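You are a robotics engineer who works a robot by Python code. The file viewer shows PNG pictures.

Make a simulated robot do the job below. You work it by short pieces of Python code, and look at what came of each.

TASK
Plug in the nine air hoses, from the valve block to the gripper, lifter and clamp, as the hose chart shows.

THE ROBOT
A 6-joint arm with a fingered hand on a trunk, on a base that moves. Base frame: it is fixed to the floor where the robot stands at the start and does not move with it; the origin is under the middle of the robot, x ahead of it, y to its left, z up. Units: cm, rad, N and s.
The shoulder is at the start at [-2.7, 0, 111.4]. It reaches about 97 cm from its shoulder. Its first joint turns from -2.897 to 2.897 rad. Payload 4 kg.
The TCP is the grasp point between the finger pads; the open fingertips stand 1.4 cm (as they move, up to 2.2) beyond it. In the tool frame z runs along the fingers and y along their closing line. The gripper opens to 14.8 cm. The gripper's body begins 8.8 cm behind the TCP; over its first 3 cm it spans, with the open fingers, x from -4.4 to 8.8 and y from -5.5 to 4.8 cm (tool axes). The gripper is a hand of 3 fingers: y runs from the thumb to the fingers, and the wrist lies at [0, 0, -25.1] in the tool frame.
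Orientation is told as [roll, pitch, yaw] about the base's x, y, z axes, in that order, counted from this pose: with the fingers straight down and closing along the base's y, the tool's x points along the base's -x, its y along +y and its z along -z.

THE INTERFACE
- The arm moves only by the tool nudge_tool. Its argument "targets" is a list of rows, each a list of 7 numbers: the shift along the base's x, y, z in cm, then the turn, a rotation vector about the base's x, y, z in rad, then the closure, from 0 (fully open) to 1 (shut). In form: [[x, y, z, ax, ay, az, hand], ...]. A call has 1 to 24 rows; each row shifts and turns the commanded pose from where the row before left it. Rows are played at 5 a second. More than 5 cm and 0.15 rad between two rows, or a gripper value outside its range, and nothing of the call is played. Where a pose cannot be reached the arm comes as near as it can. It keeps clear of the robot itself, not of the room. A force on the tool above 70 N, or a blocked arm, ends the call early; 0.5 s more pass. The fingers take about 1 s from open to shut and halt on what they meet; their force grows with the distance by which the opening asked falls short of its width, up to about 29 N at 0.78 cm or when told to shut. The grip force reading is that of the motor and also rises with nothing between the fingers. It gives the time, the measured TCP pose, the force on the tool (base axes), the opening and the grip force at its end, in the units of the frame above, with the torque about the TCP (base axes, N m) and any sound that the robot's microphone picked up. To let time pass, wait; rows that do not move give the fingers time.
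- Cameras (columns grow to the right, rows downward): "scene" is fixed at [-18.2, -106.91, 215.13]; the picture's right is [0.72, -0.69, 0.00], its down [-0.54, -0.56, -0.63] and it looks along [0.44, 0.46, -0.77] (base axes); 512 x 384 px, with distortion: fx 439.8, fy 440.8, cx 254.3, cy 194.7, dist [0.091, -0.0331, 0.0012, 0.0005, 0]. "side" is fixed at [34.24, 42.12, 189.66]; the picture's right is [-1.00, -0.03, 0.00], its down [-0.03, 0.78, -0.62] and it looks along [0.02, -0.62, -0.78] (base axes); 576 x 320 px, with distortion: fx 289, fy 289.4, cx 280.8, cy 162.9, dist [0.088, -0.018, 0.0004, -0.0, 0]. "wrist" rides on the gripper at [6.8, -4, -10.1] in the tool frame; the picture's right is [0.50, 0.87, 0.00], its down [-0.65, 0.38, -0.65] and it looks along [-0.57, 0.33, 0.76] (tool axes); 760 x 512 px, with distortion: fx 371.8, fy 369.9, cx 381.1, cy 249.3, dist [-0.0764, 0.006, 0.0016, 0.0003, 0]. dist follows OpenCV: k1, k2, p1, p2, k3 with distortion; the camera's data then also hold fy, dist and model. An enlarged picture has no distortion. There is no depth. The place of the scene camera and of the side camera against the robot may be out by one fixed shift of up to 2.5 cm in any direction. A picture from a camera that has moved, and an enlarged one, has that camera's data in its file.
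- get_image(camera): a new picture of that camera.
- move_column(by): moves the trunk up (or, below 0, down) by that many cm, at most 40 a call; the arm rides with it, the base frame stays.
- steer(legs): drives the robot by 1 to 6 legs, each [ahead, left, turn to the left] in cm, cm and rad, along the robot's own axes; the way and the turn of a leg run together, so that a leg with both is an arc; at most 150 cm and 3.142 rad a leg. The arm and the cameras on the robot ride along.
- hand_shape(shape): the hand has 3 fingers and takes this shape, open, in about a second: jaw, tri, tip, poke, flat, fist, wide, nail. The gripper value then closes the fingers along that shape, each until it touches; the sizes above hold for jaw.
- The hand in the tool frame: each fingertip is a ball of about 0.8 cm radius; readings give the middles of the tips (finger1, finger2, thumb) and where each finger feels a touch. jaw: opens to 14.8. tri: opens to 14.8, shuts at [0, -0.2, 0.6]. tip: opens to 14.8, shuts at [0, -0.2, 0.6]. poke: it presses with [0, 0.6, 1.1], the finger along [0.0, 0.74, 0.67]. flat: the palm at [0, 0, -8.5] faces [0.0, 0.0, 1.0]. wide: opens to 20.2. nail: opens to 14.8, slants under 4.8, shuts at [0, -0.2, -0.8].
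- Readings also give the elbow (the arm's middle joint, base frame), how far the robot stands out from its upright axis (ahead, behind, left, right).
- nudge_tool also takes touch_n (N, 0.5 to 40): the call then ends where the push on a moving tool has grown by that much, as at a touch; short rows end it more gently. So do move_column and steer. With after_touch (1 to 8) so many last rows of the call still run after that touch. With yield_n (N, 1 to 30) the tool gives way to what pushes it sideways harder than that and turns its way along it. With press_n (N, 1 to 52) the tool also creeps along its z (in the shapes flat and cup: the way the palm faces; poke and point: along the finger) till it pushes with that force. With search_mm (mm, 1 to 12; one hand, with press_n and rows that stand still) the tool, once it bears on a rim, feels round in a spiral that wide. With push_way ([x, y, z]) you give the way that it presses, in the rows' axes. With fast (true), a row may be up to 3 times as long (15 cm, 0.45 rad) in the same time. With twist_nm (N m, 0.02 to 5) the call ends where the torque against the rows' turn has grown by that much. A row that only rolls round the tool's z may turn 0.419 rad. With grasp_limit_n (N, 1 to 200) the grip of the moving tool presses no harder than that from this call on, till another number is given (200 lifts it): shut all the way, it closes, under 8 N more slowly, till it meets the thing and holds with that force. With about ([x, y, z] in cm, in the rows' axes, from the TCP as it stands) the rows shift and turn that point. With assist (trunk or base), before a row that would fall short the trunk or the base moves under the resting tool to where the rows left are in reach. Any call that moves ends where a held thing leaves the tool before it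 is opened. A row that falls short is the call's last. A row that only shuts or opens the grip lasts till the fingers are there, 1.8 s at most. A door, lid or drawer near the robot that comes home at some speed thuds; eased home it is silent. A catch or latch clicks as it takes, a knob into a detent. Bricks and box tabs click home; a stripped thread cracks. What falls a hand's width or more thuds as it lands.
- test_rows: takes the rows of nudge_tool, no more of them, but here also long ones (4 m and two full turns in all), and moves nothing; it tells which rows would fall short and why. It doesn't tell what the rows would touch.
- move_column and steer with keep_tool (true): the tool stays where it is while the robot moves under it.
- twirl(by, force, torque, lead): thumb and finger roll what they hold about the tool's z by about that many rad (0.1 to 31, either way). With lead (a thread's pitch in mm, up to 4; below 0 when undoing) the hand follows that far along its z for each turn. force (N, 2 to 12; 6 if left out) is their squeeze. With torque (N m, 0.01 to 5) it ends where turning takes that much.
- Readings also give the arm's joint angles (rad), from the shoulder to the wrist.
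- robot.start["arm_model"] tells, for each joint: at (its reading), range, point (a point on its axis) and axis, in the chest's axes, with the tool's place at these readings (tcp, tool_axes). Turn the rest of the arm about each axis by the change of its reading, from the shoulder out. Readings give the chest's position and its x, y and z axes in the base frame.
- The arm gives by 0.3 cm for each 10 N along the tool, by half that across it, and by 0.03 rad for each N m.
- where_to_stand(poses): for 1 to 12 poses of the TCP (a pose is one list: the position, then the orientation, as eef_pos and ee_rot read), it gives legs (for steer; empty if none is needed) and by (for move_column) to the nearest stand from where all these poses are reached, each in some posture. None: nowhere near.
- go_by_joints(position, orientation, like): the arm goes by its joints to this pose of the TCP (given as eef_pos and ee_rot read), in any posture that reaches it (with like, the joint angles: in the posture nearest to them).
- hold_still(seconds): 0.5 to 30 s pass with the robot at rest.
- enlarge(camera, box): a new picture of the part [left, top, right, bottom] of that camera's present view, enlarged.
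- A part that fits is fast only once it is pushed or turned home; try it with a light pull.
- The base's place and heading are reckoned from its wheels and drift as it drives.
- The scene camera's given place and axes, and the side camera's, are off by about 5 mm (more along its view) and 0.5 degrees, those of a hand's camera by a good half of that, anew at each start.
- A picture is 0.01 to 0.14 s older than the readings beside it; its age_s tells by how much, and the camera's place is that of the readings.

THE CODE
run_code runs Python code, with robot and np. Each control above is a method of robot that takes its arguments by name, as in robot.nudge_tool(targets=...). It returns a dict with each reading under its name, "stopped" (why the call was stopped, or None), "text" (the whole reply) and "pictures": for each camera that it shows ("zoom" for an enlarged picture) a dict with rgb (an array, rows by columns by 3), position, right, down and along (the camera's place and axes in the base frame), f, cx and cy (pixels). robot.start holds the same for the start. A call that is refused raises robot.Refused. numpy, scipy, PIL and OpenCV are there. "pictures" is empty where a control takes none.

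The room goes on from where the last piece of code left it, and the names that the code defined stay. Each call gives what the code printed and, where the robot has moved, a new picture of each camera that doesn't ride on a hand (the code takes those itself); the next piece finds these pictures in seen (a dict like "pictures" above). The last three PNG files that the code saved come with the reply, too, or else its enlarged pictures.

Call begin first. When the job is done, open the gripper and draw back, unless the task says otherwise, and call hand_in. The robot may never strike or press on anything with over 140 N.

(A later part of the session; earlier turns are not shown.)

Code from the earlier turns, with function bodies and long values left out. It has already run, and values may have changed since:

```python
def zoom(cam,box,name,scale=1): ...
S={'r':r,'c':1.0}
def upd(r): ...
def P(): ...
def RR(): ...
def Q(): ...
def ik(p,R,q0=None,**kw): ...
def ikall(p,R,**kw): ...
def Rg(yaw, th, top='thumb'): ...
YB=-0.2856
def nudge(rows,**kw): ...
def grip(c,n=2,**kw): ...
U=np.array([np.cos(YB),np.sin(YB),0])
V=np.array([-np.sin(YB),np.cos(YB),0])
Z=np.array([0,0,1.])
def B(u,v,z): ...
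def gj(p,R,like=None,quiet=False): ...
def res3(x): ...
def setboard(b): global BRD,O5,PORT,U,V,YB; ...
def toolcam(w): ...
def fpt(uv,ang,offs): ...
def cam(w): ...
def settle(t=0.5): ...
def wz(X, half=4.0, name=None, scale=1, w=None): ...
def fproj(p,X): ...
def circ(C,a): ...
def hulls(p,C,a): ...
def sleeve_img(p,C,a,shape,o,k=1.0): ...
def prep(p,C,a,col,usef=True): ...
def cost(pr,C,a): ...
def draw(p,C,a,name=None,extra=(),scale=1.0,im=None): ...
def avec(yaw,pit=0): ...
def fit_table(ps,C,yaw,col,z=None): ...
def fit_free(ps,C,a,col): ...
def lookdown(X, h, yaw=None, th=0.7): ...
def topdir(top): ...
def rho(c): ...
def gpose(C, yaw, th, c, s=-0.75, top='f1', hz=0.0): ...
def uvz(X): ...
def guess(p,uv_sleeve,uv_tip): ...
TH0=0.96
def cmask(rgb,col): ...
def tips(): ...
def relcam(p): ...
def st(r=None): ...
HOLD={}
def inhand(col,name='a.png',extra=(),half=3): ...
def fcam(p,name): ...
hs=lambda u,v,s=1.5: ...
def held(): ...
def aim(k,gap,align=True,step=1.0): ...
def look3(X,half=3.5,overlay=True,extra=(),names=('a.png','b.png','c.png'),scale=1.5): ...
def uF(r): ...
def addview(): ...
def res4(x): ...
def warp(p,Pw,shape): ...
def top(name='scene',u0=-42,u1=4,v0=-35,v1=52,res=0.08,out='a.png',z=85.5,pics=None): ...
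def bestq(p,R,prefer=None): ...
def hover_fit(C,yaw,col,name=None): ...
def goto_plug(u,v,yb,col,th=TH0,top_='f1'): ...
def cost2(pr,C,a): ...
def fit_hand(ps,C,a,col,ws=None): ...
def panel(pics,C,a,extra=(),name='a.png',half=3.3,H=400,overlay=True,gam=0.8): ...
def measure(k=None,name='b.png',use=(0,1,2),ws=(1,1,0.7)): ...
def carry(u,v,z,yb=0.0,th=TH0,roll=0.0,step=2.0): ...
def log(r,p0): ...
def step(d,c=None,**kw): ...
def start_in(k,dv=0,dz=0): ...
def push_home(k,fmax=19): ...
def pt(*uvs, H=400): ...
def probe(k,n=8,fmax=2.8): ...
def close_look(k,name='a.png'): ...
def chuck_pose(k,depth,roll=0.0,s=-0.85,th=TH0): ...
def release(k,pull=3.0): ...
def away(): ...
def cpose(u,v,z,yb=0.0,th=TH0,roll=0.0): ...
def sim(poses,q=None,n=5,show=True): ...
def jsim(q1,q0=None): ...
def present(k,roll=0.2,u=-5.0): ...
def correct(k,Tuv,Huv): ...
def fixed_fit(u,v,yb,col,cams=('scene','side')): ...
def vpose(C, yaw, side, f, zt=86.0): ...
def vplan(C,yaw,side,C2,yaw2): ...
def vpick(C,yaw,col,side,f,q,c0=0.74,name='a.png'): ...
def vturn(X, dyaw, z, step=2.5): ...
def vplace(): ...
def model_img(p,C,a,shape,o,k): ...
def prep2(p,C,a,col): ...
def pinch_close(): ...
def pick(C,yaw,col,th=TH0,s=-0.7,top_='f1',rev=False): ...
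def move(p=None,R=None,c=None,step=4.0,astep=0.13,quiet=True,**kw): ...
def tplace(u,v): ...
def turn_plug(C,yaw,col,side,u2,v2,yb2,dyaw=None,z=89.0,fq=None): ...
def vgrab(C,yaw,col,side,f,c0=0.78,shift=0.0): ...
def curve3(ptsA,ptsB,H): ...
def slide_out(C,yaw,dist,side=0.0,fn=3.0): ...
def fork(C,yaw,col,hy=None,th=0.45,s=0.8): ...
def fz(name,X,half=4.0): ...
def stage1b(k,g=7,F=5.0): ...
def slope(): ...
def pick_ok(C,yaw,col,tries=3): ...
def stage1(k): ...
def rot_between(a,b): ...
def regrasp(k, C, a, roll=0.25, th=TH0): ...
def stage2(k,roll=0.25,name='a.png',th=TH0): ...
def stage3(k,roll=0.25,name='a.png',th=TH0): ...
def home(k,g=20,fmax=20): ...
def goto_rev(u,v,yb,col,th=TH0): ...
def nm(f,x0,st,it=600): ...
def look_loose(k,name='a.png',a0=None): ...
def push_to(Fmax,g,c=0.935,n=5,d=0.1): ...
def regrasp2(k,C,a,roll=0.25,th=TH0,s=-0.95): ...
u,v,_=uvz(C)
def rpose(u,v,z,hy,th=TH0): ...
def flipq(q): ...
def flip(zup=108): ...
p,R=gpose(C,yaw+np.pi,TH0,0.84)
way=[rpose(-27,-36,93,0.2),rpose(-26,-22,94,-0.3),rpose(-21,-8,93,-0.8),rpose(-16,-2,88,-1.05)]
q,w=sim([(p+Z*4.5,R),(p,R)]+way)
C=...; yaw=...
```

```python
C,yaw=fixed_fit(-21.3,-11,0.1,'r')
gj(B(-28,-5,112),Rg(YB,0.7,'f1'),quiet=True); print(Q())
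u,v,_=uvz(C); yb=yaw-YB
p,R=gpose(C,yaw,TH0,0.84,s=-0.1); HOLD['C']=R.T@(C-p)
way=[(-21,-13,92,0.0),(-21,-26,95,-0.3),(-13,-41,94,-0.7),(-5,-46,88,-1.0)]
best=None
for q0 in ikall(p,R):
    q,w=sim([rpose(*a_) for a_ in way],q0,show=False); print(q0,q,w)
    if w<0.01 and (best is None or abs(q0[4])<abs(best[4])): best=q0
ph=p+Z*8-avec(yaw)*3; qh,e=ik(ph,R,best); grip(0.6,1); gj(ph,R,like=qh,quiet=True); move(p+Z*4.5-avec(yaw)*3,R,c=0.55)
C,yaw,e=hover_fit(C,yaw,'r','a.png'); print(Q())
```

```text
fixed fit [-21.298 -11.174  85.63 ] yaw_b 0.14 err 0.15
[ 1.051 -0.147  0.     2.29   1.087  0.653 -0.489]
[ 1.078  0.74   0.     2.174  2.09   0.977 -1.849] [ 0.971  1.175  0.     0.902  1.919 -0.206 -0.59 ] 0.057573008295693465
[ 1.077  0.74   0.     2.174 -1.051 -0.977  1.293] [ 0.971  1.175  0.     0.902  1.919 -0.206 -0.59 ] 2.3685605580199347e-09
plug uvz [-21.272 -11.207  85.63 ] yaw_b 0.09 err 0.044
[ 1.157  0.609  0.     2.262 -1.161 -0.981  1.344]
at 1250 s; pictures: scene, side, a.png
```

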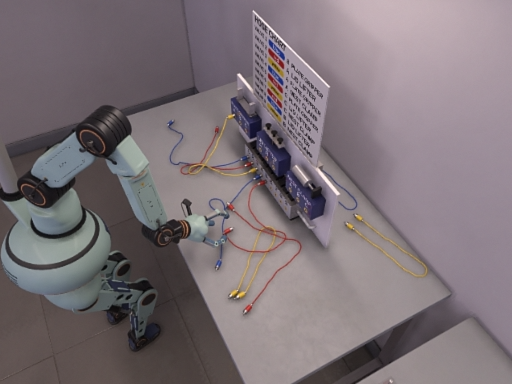

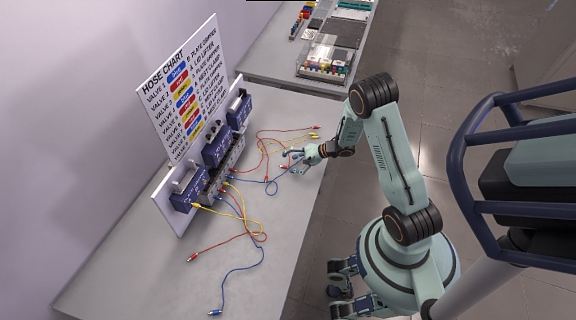

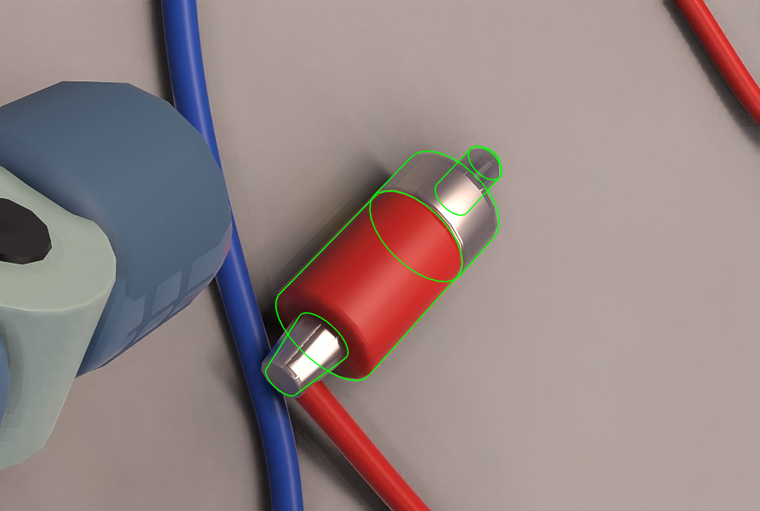

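```python
p,R=gpose(C,yaw,TH0,0.84,s=0.0); HOLD['C']=R.T@(C-p)
way=[(-21,-13,92,0.0),(-21,-26,95,-0.2),(-14,-40,93,-0.4),(-6,-45,88,-0.5)]
q,w=sim([(p,R)]+[rpose(*a_) for a_ in way])
if w<0.01:
    res_=pick(C,yaw,'r',s=0.0); print(slope(),S['r']['finger_force'])
    if res_ is not None and S['r']['finger_force']>2:
        for a_ in way: move(*rpose(*a_),step=2.5,astep=0.1)
        st(); C,yaw=tplace(-6,-45); C,yaw,e=hover_fit(C,yaw,'r','c.png'); move(P()+Z*10-U*5+V*5,step=3)
        away(); top('scene',-42,6,-55,25,0.08,'a.png')
```

```text
[ 1.058  0.732  0.     2.199 -0.968 -0.972  1.275] 0.000
[ 1.076  0.557  0.     2.232 -0.992 -0.876  1.425] 0.000
[ 1.217  0.596  0.     1.999 -1.111 -0.754  1.678] 0.000
[ 1.205  0.866  0.     1.474 -1.222 -0.527  2.028] 0.000
[ 1.12   1.153  0.     0.991 -1.48  -0.34   2.441] 0.000
plug uvz [-21.174 -11.397  85.63 ] yaw_b 0.09 err 0.044
touch at tips z [88.626 86.034 85.938] [None, None, [-0.52, -2.27, 1.41]]
pos=[35.2, -38.06, 86.76] F=[-0.51, 0.46, 3.03] w=1.41 gf=3.7 tips=[[0.71, 0.4, 0.33], [-0.98, 0.93, 0.64], [-0.07, -1.5, 0.61]] touch=[None, [-0.78, 0.47, 0.73], [-0.37, -1.28, 0.97]]
[87.244 86.077 85.751]
pos=[35.24, -38.17, 88.66] F=[-0.06, -0.08, -0.46] w=1.38 gf=2.7 tips=[[1.24, 0.7, 0.5], [-1.11, 1.0, 0.51], [-0.02, -1.58, 0.66]] touch=[None, [-0.86, 0.45, 0.81], [-0.5, -1.17, 0.67]]
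18 2.7
pos=[40.2, -74.74, 89.14] F=[-0.2, -0.7, -0.5] w=1.32 gf=0.7 tips=[[1.11, 0.65, 0.47], [-1.01, 0.95, 0.59], [-0.02, -1.62, 0.55]] touch=[None, [-0.87, 0.41, 0.71], [-0.42, -1.18, 0.52]]
pos=[39.93, -74.64, 86.92] F=[0.3, 0.3, 1.8] w=1.17 gf=1.6 tips=[[1.15, 0.6, 0.46], [-1.01, 1.01, 0.61], [0.05, -1.44, 0.54]] touch=[None, [-0.94, 0.34, 0.66], [-0.46, -1.09, 0.78]] STOP stopped in row 8: the force on the tool changed by as much as was aske
plug uvz [ -6.381 -45.067  85.63 ] yaw_b -0.61 err 0.127
at 1281 s; pictures: scene, side, c.png, a.png
```

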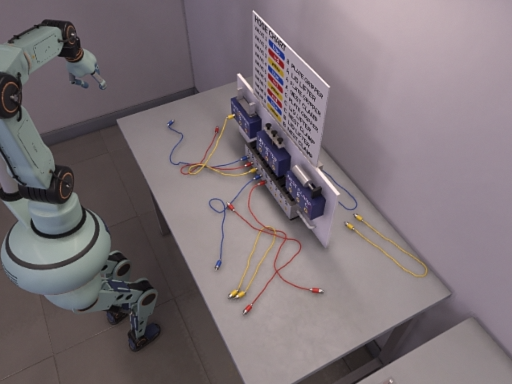

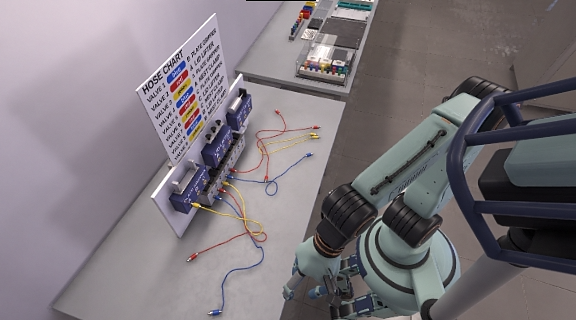

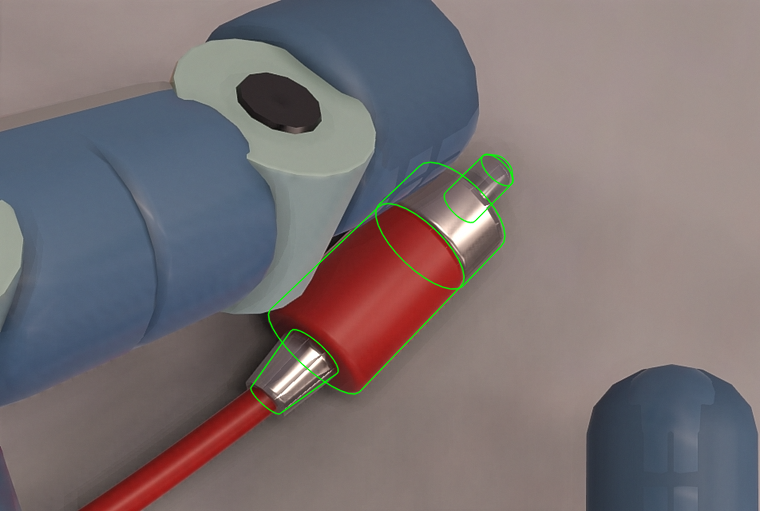

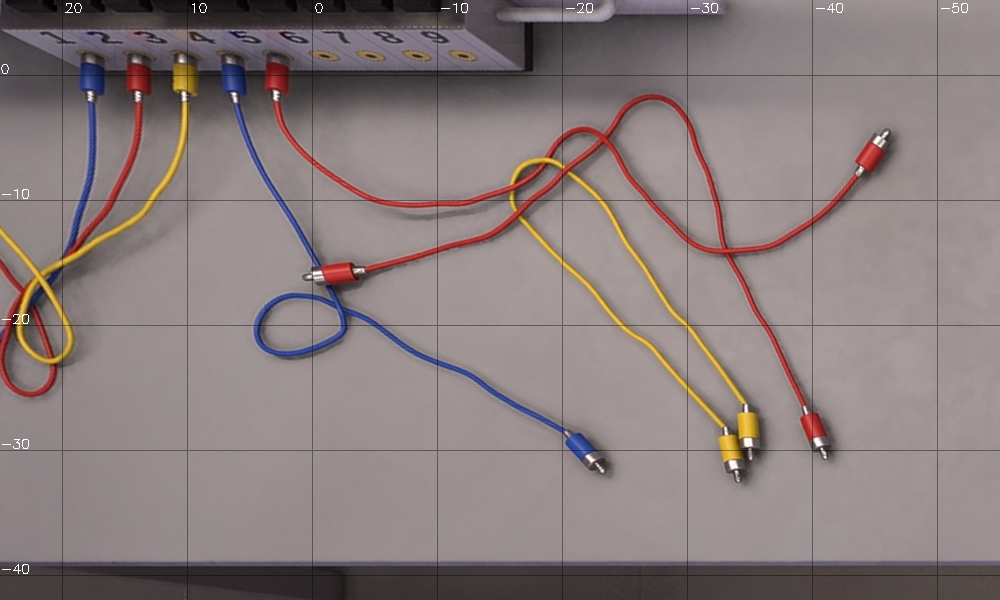

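```python
C,yaw=fixed_fit(-16,-2.3,1.7,'r')
gj(B(-24,5,112),Rg(YB-1.0,0.7,'f1'),quiet=True); print(Q())
def choose(p,R,poses):
    best=None
    for q0 in ikall(p,R):
        qs=[q0]; w=0
        for ps in poses:
            q,w_=sim([ps],qs[-1],show=False); qs.append(q); w=max(w,w_)
        qs=np.array(qs); trav=np.abs(np.diff(qs[:,4])).sum(); print(q0,qs[-1],'err %.3f roll travel %.2f min|q5| %.2f'%(w,trav,np.abs(qs[:,5]).min()))
        sc=trav+0.2*np.abs(qs[:,4]).max()
        if w<0.01 and (best is None or sc<best[0]): best=(sc,q0)
    return None if best is None else best[1]
def approach(C,yaw,col,way,rev=False,s=-0.7,name='a.png'):
    ya=yaw+np.pi*rev; p,R=gpose(C,ya,TH0,0.84,s=s); HOLD['C']=R.T@(C-p)
    q=choose(p,R,[rpose(*a_) if len(a_)==4 else cpose(*a_[:4],roll=a_[4]) for a_ in way])
    if q is None: print('no way'); return None
    ph=p+Z*9-avec(ya)*3; qh,e=ik(ph,R,q); grip(0.6,1); gj(ph,R,like=qh,quiet=True); move(p+Z*4.5-avec(ya)*3,R,c=0.55)
    C,yaw,e=hover_fit(C,yaw,col,name); print(Q()); return C,yaw
way=[(-18,-4,92,-1.2),(-23,-20,95,-0.6),(-26,-36,93,-0.2),(-25,-46,88,0.0)]
C,yaw=approach(C,yaw,'r',way,rev=True,s=0.6)
```

```text
fixed fit [-15.871  -2.263  85.63 ] yaw_b 1.65 err 0.29
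[ 0.19  -0.087  0.     2.147 -0.871  0.803  2.735]
[ 0.224  0.798  0.     1.75  -1.263  0.997 -2.643] [ 1.412  1.556  0.     0.035 -2.335 -1.345 -3.002] err 0.615 roll travel 2.13 min|q5| 0.01
[ 0.224  0.798  0.     1.751  1.878 -0.997  0.5  ] [ 1.474  1.148  0.     1.111 -1.75  -1.007  2.117] err 0.000 roll travel 3.63 min|q5| 0.64
plug uvz [-16.165  -2.688  85.63 ] yaw_b 1.89 err 0.113
[ 0.164  0.702  0.     1.768  1.965 -1.059  0.429]
at 1289 s; pictures: scene, side, a.png
```

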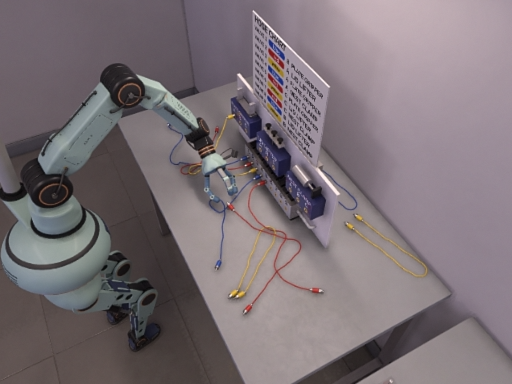

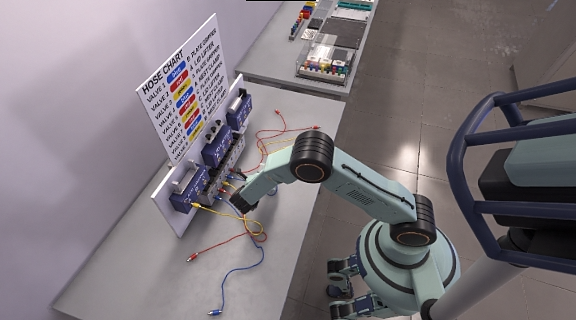

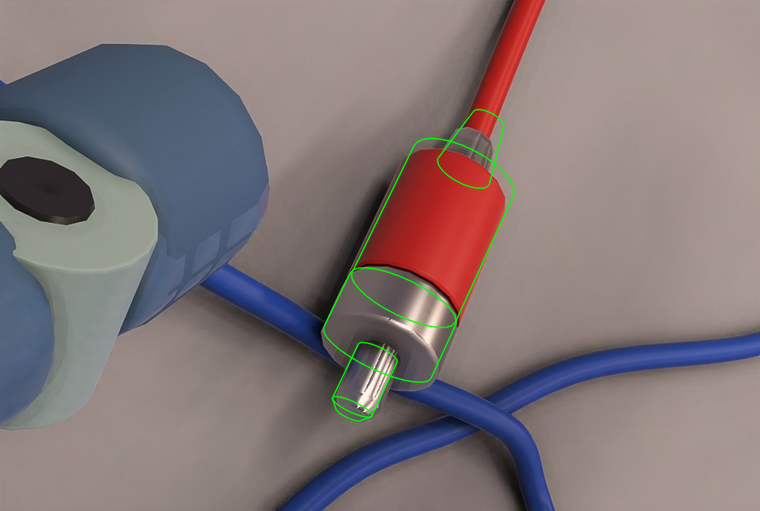

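```python
def transport(way,col,step_=2.5):
    for a_ in way:
        r=move(*rpose(*a_),step=step_,astep=0.1)
        if r['stopped']: return None
        if r['gripper_width']>0.9 and r['finger_force']<1.5 and S['c']<0.93: grip(0.925,1,grasp_limit_n=3.5)
    st(); C,yaw=tplace(*way[-1][:2]); C,yaw,e=hover_fit(C,yaw,col,'c.png'); move(P()+Z*8,step=3); return C,yaw
res_=pick(C,yaw,'r',rev=True,s=0.0); print(slope(),S['r']['finger_force'])
if res_ is not None and S['r']['finger_force']>2:
    C,yaw=transport(way,'r')
    away(); top('scene',-42,6,-55,25,0.08,'a.png')
```

```text
plug uvz [-16.083  -2.766  85.63 ] yaw_b 1.87 err 0.125
touch at tips z [88.843 86.286 86.113] None
pos=[42.34, -31.41, 86.88] F=[0.2, 0.83, 3.37] w=1.37 gf=3.5 tips=[[0.97, 0.44, 0.33], [-0.97, 1.03, 0.51], [0.04, -1.39, 0.57]] touch=[None, [-0.8, 0.38, 0.68], [-0.38, -1.14, 0.78]]
[87.559 86.314 86.018]
pos=[42.39, -31.34, 88.74] F=[-0.29, 0.05, 0.02] w=1.23 gf=1.1 tips=[[1.23, 0.75, 0.63], [-1.22, 0.88, 0.58], [0.04, -1.39, 0.57]] touch=[None, [-1.04, 0.28, 0.81], [-0.49, -1.09, 0.73]]
28 1.1
at 1303 s; pictures: scene, side, a.png
```

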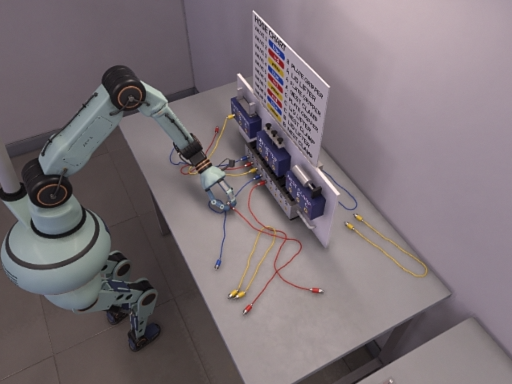

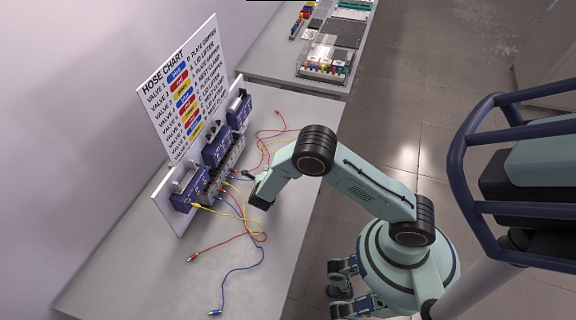

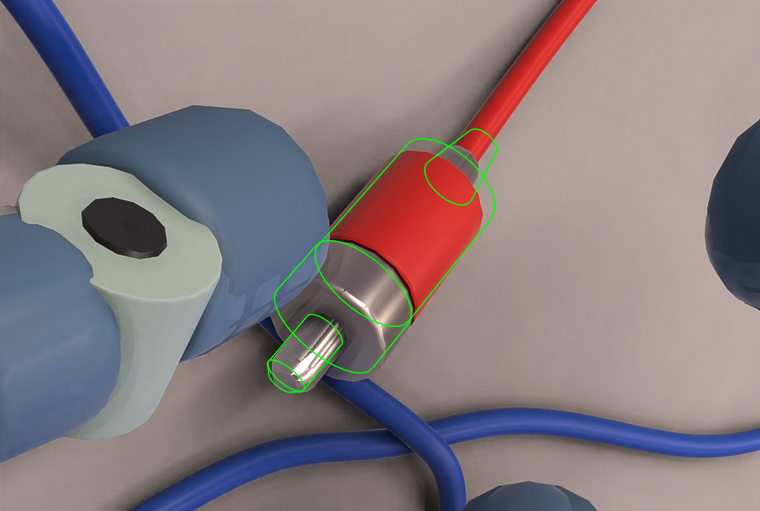

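```python
C,yaw=tplace(-15.5,-7.5); C,yaw,e=hover_fit(C,yaw,'r','b.png')
res_=pick(C,yaw,'r',rev=True,s=-0.4); print(slope(),S['r']['finger_force'])
if res_ is not None and S['r']['finger_force']>2:
    way[0]=(-18,-9,92,-1.1)
    C,yaw=transport(way,'r')
    away(); top('scene',-42,6,-55,25,0.08,'a.png')
```

```text
pos=[41.63, -36.36, 86.91] F=[0.6, 0.6, 0.2] w=1.27 gf=0.3 tips=[[1.23, 0.75, 0.63], [-1.03, 0.93, 0.63], [0.04, -1.39, 0.57]] touch=[None, [-1.02, 0.36, 0.67], [-0.38, -0.95, 0.66]] STOP stopped in row 7: the force on the tool changed by as much as was aske
plug uvz [-15.562  -7.74   85.63 ] yaw_b 1.79 err 0.049
plug uvz [-15.622  -7.471  85.63 ] yaw_b 1.77 err 0.027
touch at tips z [88.536 85.846 86.001] [None, None, [-0.5, -2.28, 1.38]]
pos=[41.62, -35.77, 86.8] F=[1.11, -0.53, 5.46] w=1.89 gf=4.6 tips=[[0.99, 0.46, 0.32], [-1.33, 0.8, 0.51], [-0.04, -1.5, 0.5]] touch=[None, [-0.97, 0.31, 0.48], [-0.43, -1.33, 0.93]]
[87.506 85.898 85.865]
pos=[41.61, -36.0, 88.55] F=[-0.06, -0.26, -0.07] w=1.89 gf=3.1 tips=[[1.1, 0.62, 0.46], [-1.39, 0.67, 0.52], [0.01, -1.65, 0.6]] touch=[None, [-1.01, 0.21, 0.59], [-0.35, -1.16, 0.63]]
1 3.1
pos=[21.05, -69.9, 89.39] F=[0.2, 0.8, 0.6] w=1.79 gf=3.4 tips=[[1.14, 0.61, 0.37], [-1.41, 0.91, 0.47], [-0.02, -1.48, 0.52]] touch=[None, [-1.08, 0.32, 0.54], [-0.47, -1.03, 0.58]]
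pos=[21.54, -70.08, 86.87] F=[-0.2, 0.1, 1.2] w=1.81 gf=3.0 tips=[[1.14, 0.61, 0.37], [-1.3, 0.91, 0.49], [-0.02, -1.48, 0.52]] touch=[None, [-1.12, 0.39, 0.43], [-0.31, -1.01, 0.66]] STOP stopped in row 8: the force on the tool changed by as much as was aske
plug uvz [-24.794 -46.061  85.63 ] yaw_b 3.47 err 0.043
at 1342 s; pictures: scene, side, b.png, c.png, a.png
```

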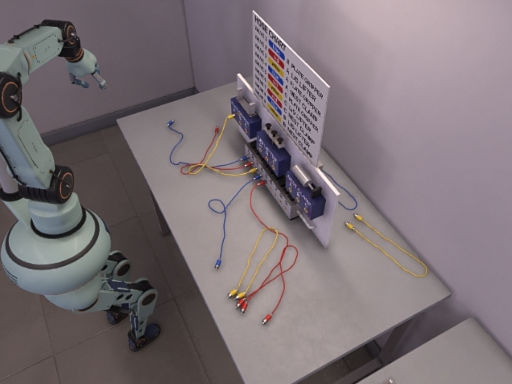

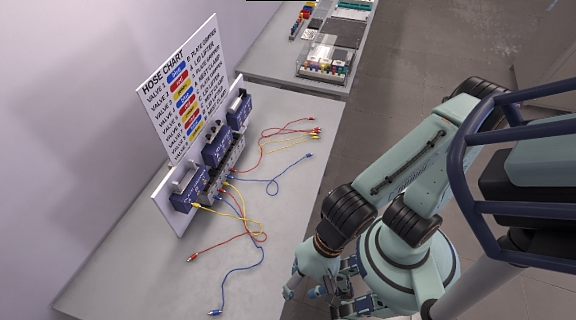

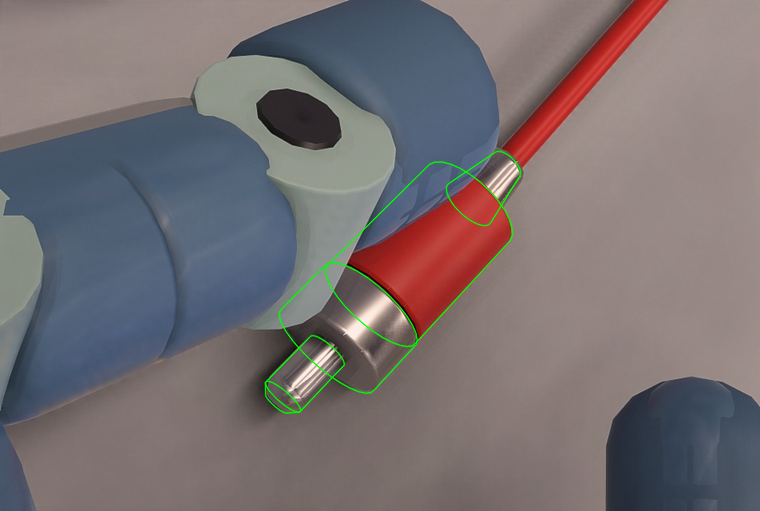

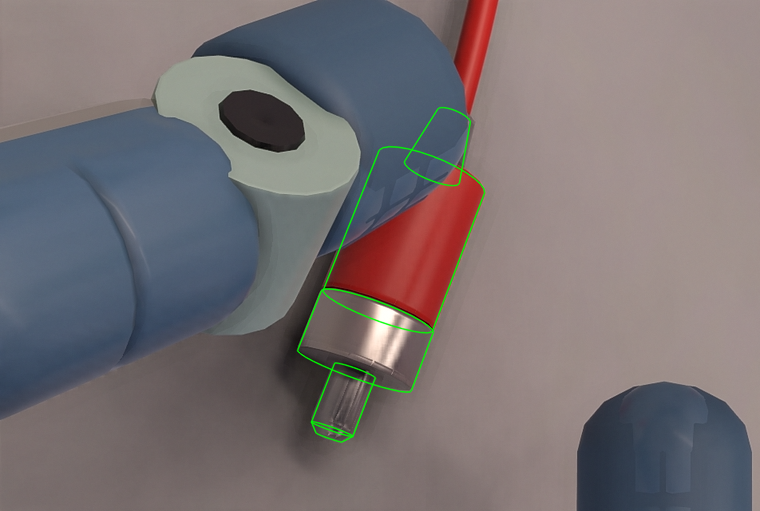

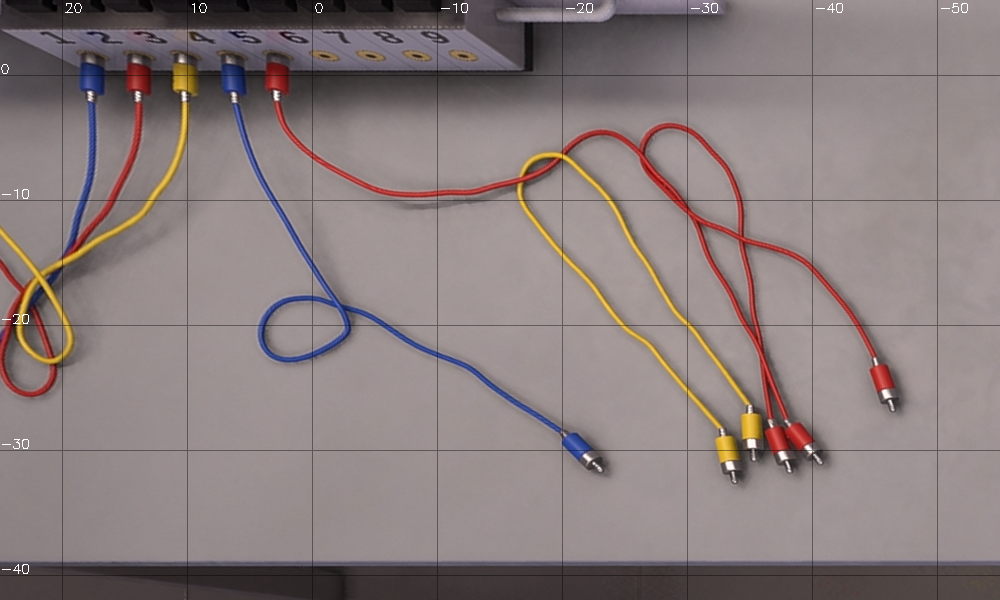

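```python
top('scene',-20,-1,-42,-14,0.03,'a.png'); top('side',-20,-1,-42,-14,0.03,'b.png'); top('scene',-35,-16,-50,-26,0.03,'c.png')
```

```text
at 1342 s; pictures: a.png, b.png, c.png
```

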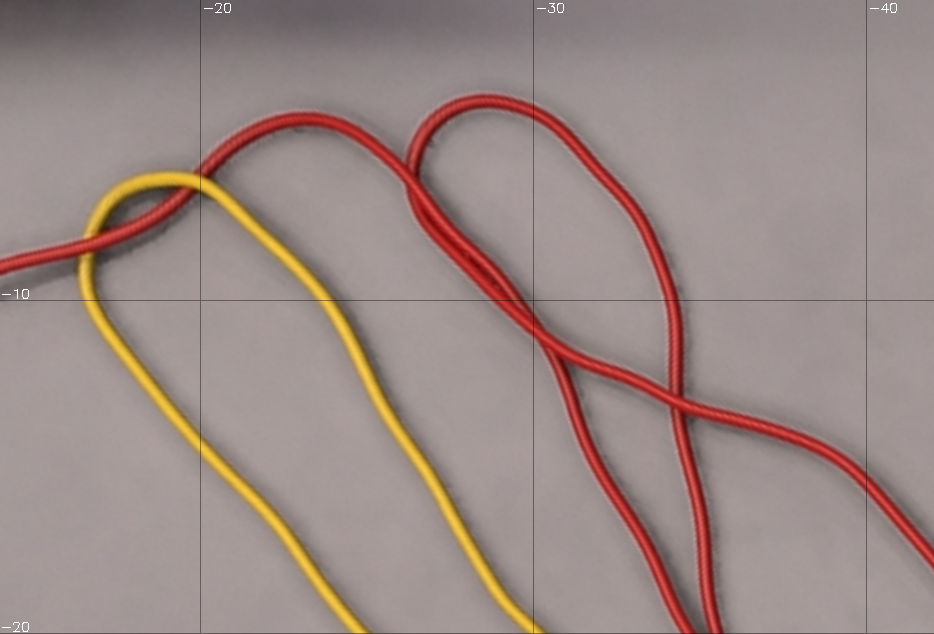

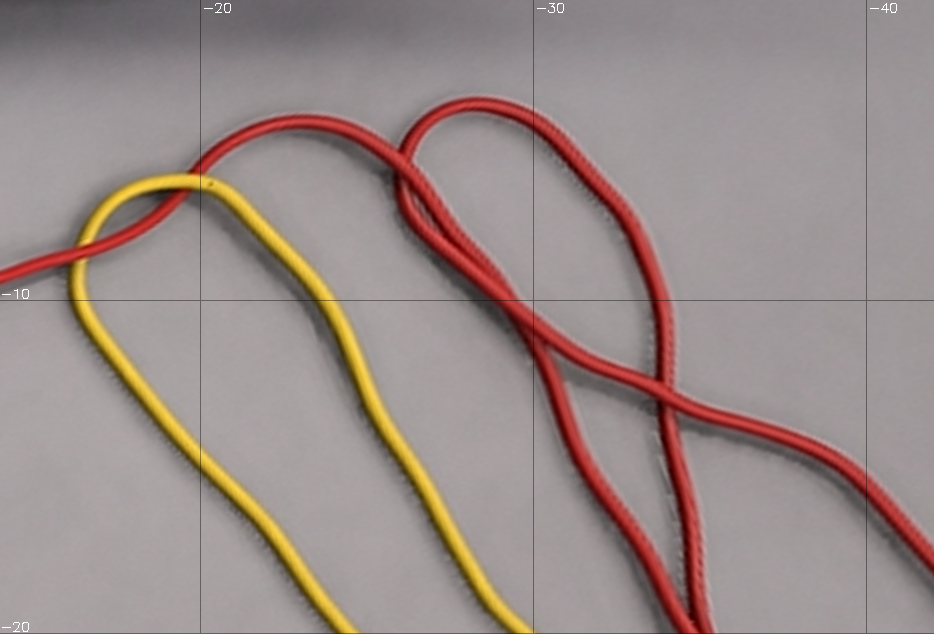

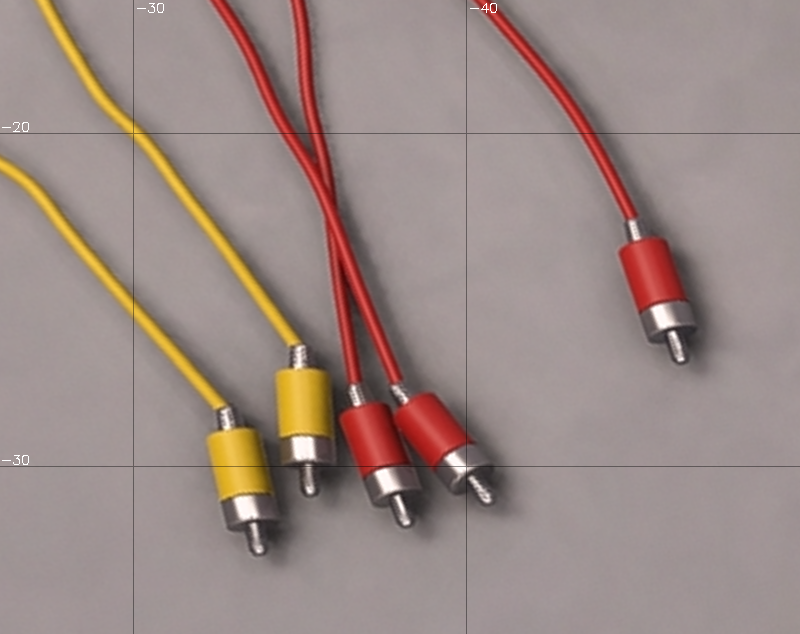

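```python
r=upd(robot.hand_shape(shape='poke')); S['c']=0; print(r['fingertips'],r['gripper_width'])
X=P()-RR()[:,2]*4
pics=[fz('scene',X,11),fz('side',X,11)]; panel(pics,X,U,name='a.png',half=10,overlay=False,gam=0.8)
r=upd(robot.hand_shape(shape='nail')); r=grip(0.8,3,grasp_limit_n=6); print(r['fingertips'],r['gripper_width'])
X=P()-RR()[:,2]*2
pics=[fz('scene',X,7),fz('side',X,7),relcam(wz(P(),4))]; panel(pics,X,U,name='b.png',half=6,overlay=False,gam=0.8)
r=grip(0.95,3); print(r['fingertips'],r['gripper_width'])
pics=[fz('scene',X,7),fz('side',X,7),relcam(wz(P(),4))]; panel(pics,X,U,name='c.png',half=6,overlay=False,gam=0.8)
```

```text
[[1.44, 0.85, -2.76], [-1.45, 0.81, -2.92], [-0.01, 0.36, 0.49]] 0.0
[[1.9, 1.1, -0.78], [-1.84, 1.07, -0.8], [-0.01, -2.29, -0.78]] 2.97
[[1.01, 0.63, -0.78], [-1.06, 0.55, -0.8], [0.08, -1.23, -0.86]] 0.68
at 1349 s; pictures: scene, side, a.png, b.png, c.png
```

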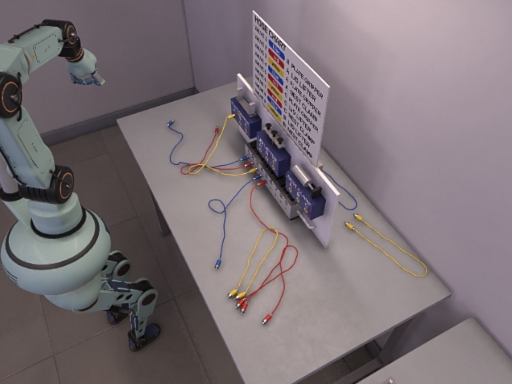

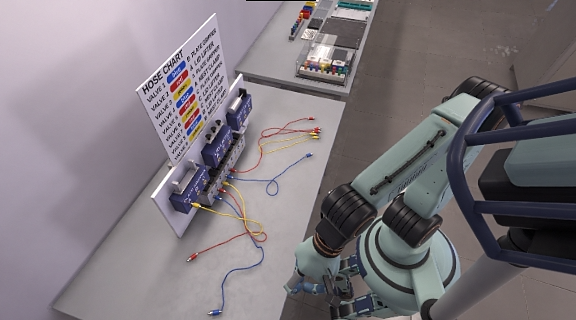

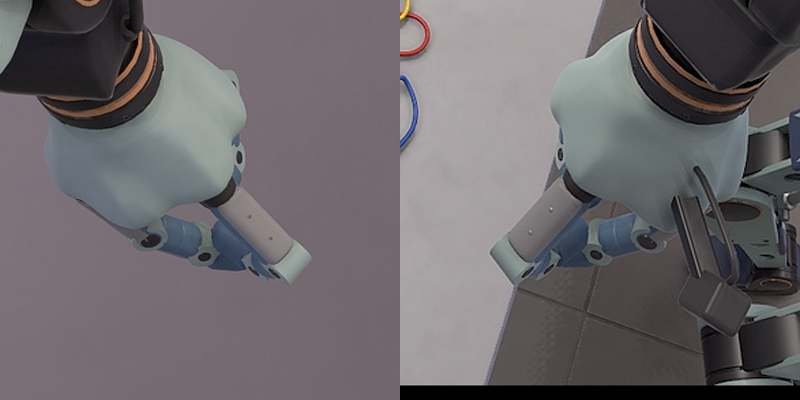

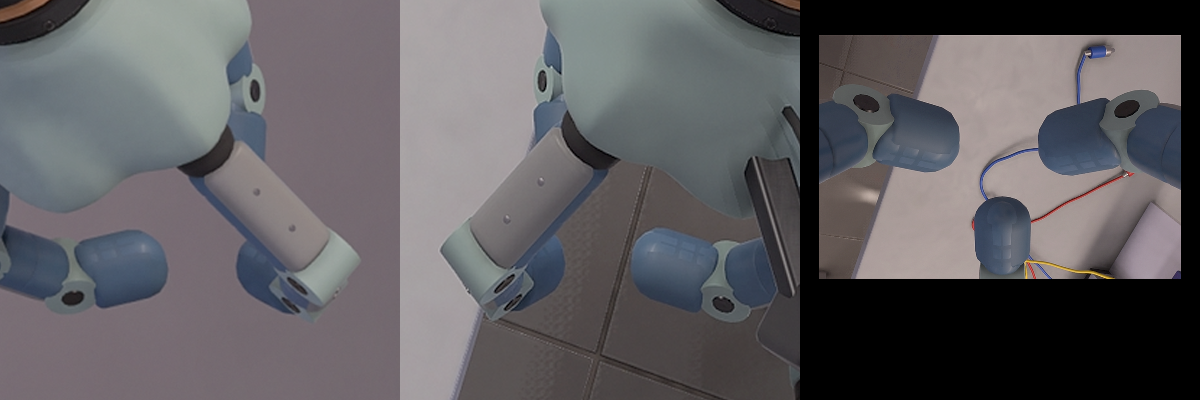

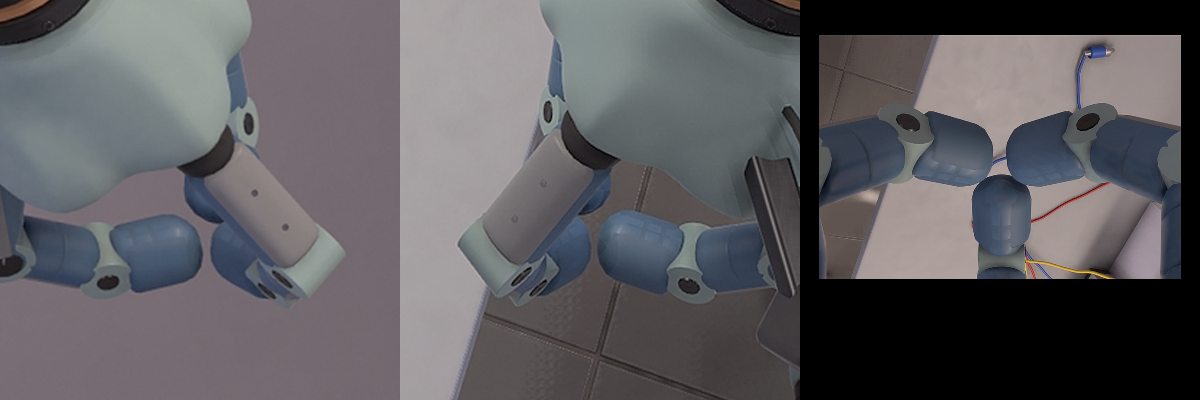

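```python
r=upd(robot.hand_shape(shape='poke')); S['c']=0
PK=np.array([0,0.36,0.49])
def kpose(u,v,z,hy,th):
    R=Rg(YB+hy,th,'thumb'); return B(u,v,z)-R@PK,R
p,R=kpose(-17.5,-25.7,96,-0.88,0.55); q=bestq(p,R); print(q)
gj(p+Z*10,R,like=ik(p+Z*10,R,q)[0],quiet=True); move(*kpose(-17.5,-25.7,87.5,-0.88,0.55),step=3); st()
r=move(*kpose(-17.5,-25.7,85.2,-0.88,0.55),step=0.25,touch_n=2.5); st(); print([uvz(t) for t in tips()])
X=B(-18,-25,85.5); HOLD['pics']=[fz('scene',X,8),fz('side',X,8),relcam(wz(X,6))]; panel(HOLD['pics'],X,U,name='b.png',half=6,overlay=False,gam=0.8)
```

```text
[ 0.924  0.534  0.     1.733 -0.129  0.259 -2.742]
pos=[34.6, -52.82, 87.83] F=[1.8, -0.3, 0.5] w=0.0 gf=0.1 tips=[[1.64, 0.99, -3.3], [-1.58, 0.99, -3.22], [-0.05, -0.01, 0.56]] touch=None
STOP stopped in row 9: the force on the tool changed by as much as was asked; the commanded pos [-17.44  -25.726  86.33 ] [-0.105 -0.345  0.9  ]
pos=[34.56, -52.94, 86.33] F=[-0.2, -0.3, 0.9] w=0.0 gf=0.1 tips=[[1.64, 0.99, -3.3], [-1.58, 0.99, -3.22], [-0.05, -0.01, 0.56]] touch=[None, None, [0.08, 0.18, 1.56]] STOP stopped in row 9: the force on the tool changed by as much as was aske
[array([-20.342, -24.794,  88.625]), array([-17.838, -22.769,  88.554]), array([-17.209, -25.926,  85.858])]
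at 1359 s; pictures: scene, side, b.png
```

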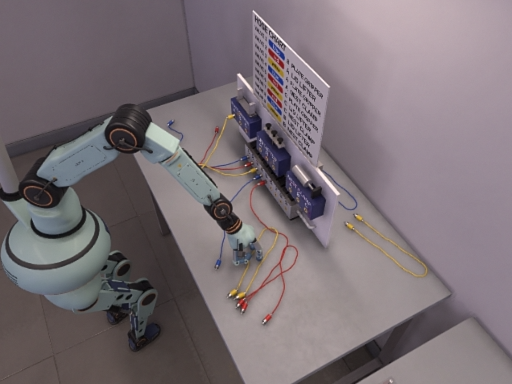

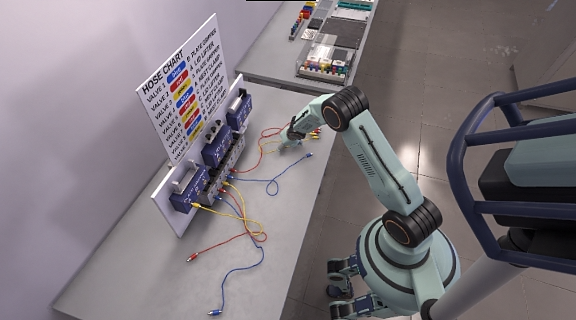

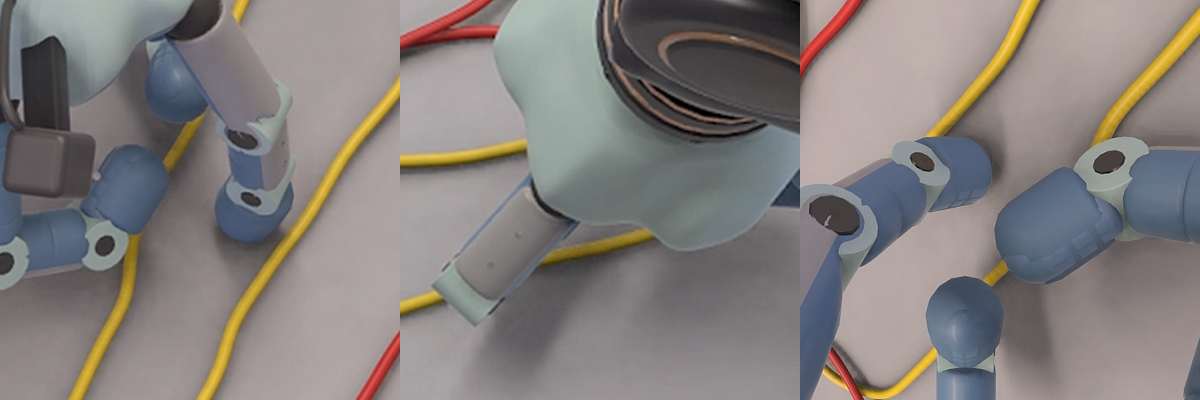

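```python
def rake(d,stp=0.8,press=2):
    d=np.array(d,float); n=int(np.ceil(np.linalg.norm(d)/stp))
    r=nudge([list(d/n)+[0,0,0,S['c']]]*n,press_n=press,push_way=[0,0,-1]); st(); print([uvz(t) for t in tips()][2]); return r
rake(-avec(YB-0.88)*8)
X=tips()[2]; HOLD['pics']=[fz('scene',X,8),fz('side',X,8),relcam(wz(X,6))]; panel(HOLD['pics'],X,U,name='b.png',half=6,overlay=False,gam=0.8)
move(P()+Z*12,step=3); top('scene',-42,6,-55,5,0.08,'a.png')
```

```text
pos=[31.54, -45.59, 86.33] F=[-0.1, -1.2, 3.1] w=0.0 gf=0.0 tips=[[1.64, 0.99, -3.3], [-1.58, 0.99, -3.22], [0.01, -0.11, 0.75]] touch=[None, None, [-0.15, -0.1, 1.64]]
[-22.145 -19.937  85.749]
at 1364 s; pictures: scene, side, b.png, a.png
```

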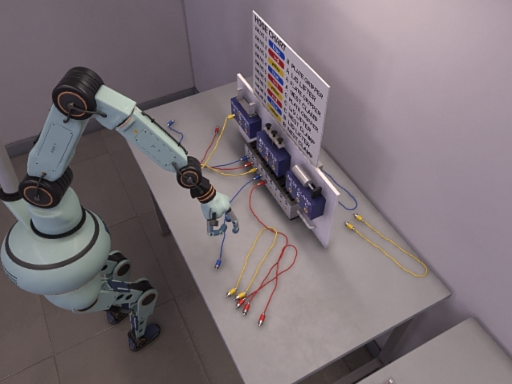

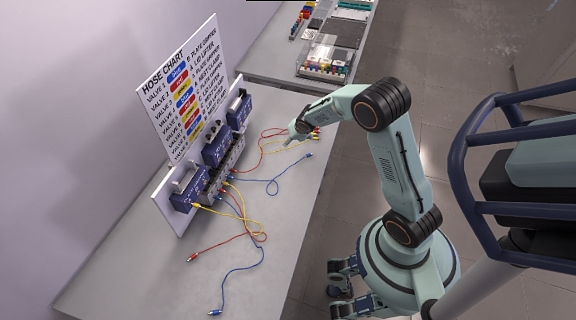

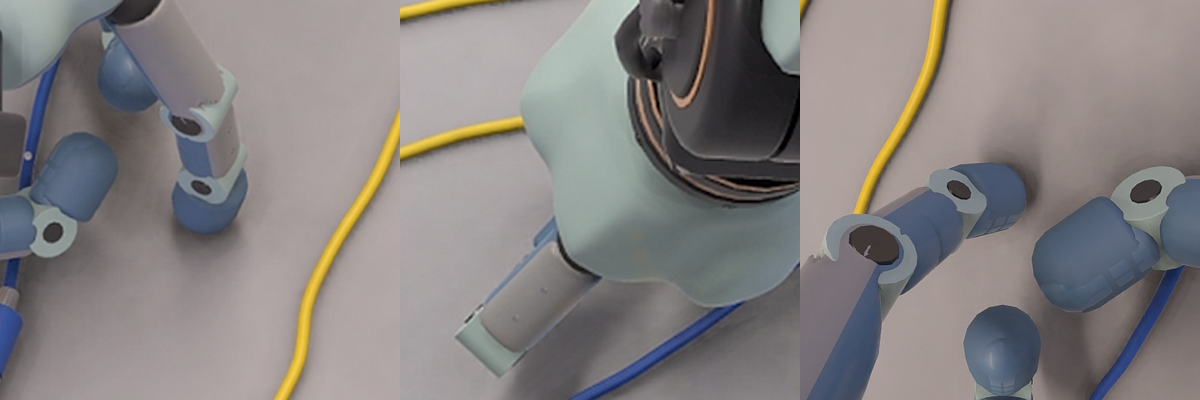

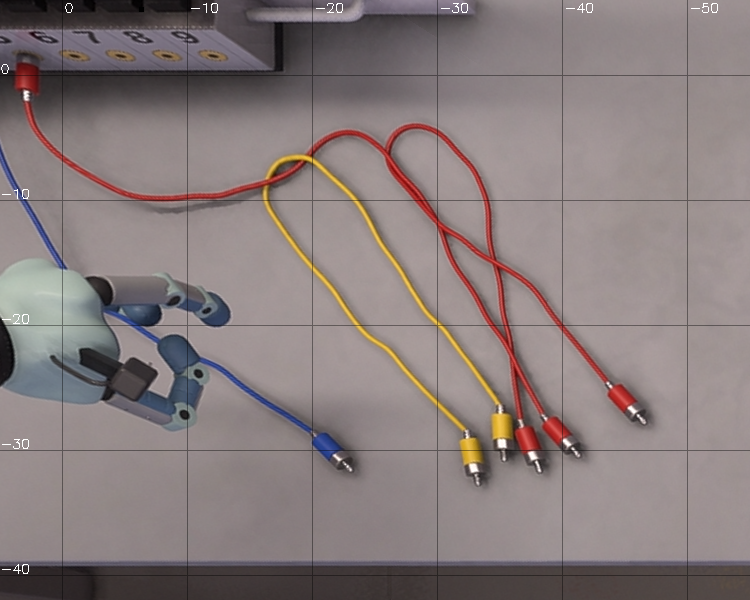

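```python
PK=np.array([0,0.0,0.56])
def herd(pts,hy,th,z=86.15,stp=0.6):
    move(*kpose(*pts[0],89.5,hy,th),step=3); r=move(*kpose(*pts[0],z,hy,th),step=0.5,touch_n=4)
    if r['stopped']: print('touch going down'); move(P()+Z*3); return
    for p_ in pts[1:]:
        r=move(*kpose(*p_,z,hy,th),step=stp,touch_n=5)
        if r['stopped']: break
    move(P()+Z*4,step=2)
sim([kpose(-33,-35.8,89,-0.9,0.3)])
herd([(-33,-35.8),(-31.2,-36.6),(-30,-38.5),(-29.3,-42.5)],-0.9,0.3)
herd([(-32.5,-35.2),(-31.0,-34.2),(-30.3,-30)],-0.9,0.3)
move(P()+Z*8+V*12,step=3); r=upd(robot.hand_shape(shape='tip')); S['c']=0; grip(0.6,2)
away(); top('scene',-42,6,-55,5,0.08,'a.png')
```

```text
[ 1.185  0.678  0.     1.699 -0.049  0.397 -3.002] 0.153
at 1387 s; pictures: scene, side, a.png
```

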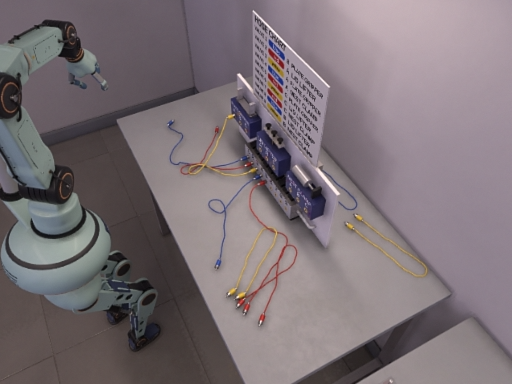

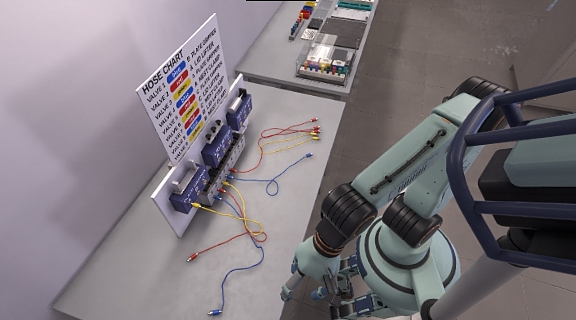

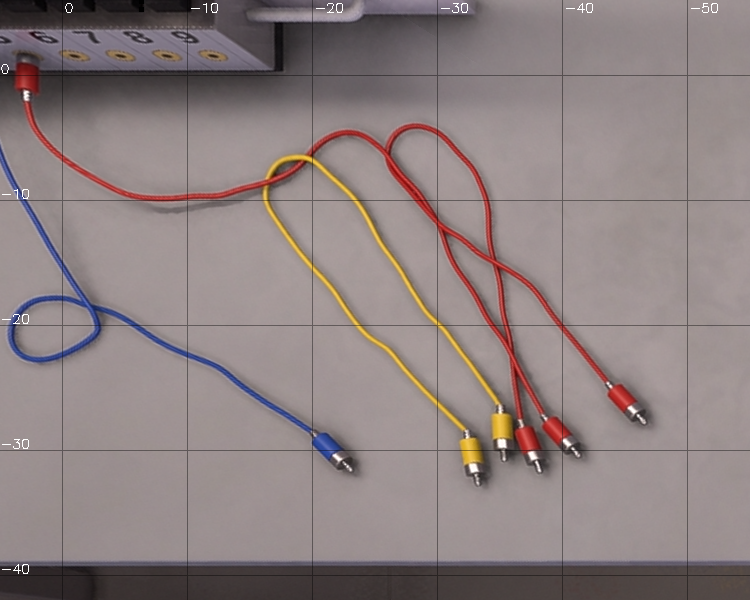

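```python
_move0=move
def move(p=None,R=None,c=None,step=4.0,astep=0.13,quiet=True,**kw):
    r=_move0(p,R,c,step,astep,quiet,**kw)
    if p is not None and not r['stopped'] and np.linalg.norm(P()-np.array(p,float))>0.8: print('SHORT',uvz(P()),uvz(p),r['text'][:200].replace('\n',' | '))
    return r
r=upd(robot.hand_shape(shape='poke')); S['c']=0
hy=-2.0; th=0.15
p,R=kpose(-33,-35.8,100,hy,th); q=bestq(p,R); print(q)
sim([kpose(-33,-35.8,86,hy,th),kpose(-29,-42.5,86,hy,th)],q)
gj(B(-30,0,115),R,quiet=True); gj(p,R,like=q,quiet=True)
herd([(-33,-35.8),(-31.2,-36.6),(-30,-38.5),(-29.3,-42.5)],hy,th)
herd([(-32.5,-35.2),(-31.0,-34.2),(-30.3,-30)],hy,th)
move(P()+Z*10+V*12,step=3); r=upd(robot.hand_shape(shape='tip')); S['c']=0; grip(0.6,2)
away(); top('scene',-42,6,-55,5,0.08,'a.png')
```

```text
[ 1.227  0.648  0.     1.343  0.004  1.03  -2.07 ]
[ 1.195  0.839  0.     1.423 -0.001  0.759 -2.036] 0.000
[ 1.21   1.056  0.     0.97   0.002  0.995 -2.053] 0.000
at 1420 s; pictures: scene, side, a.png
```

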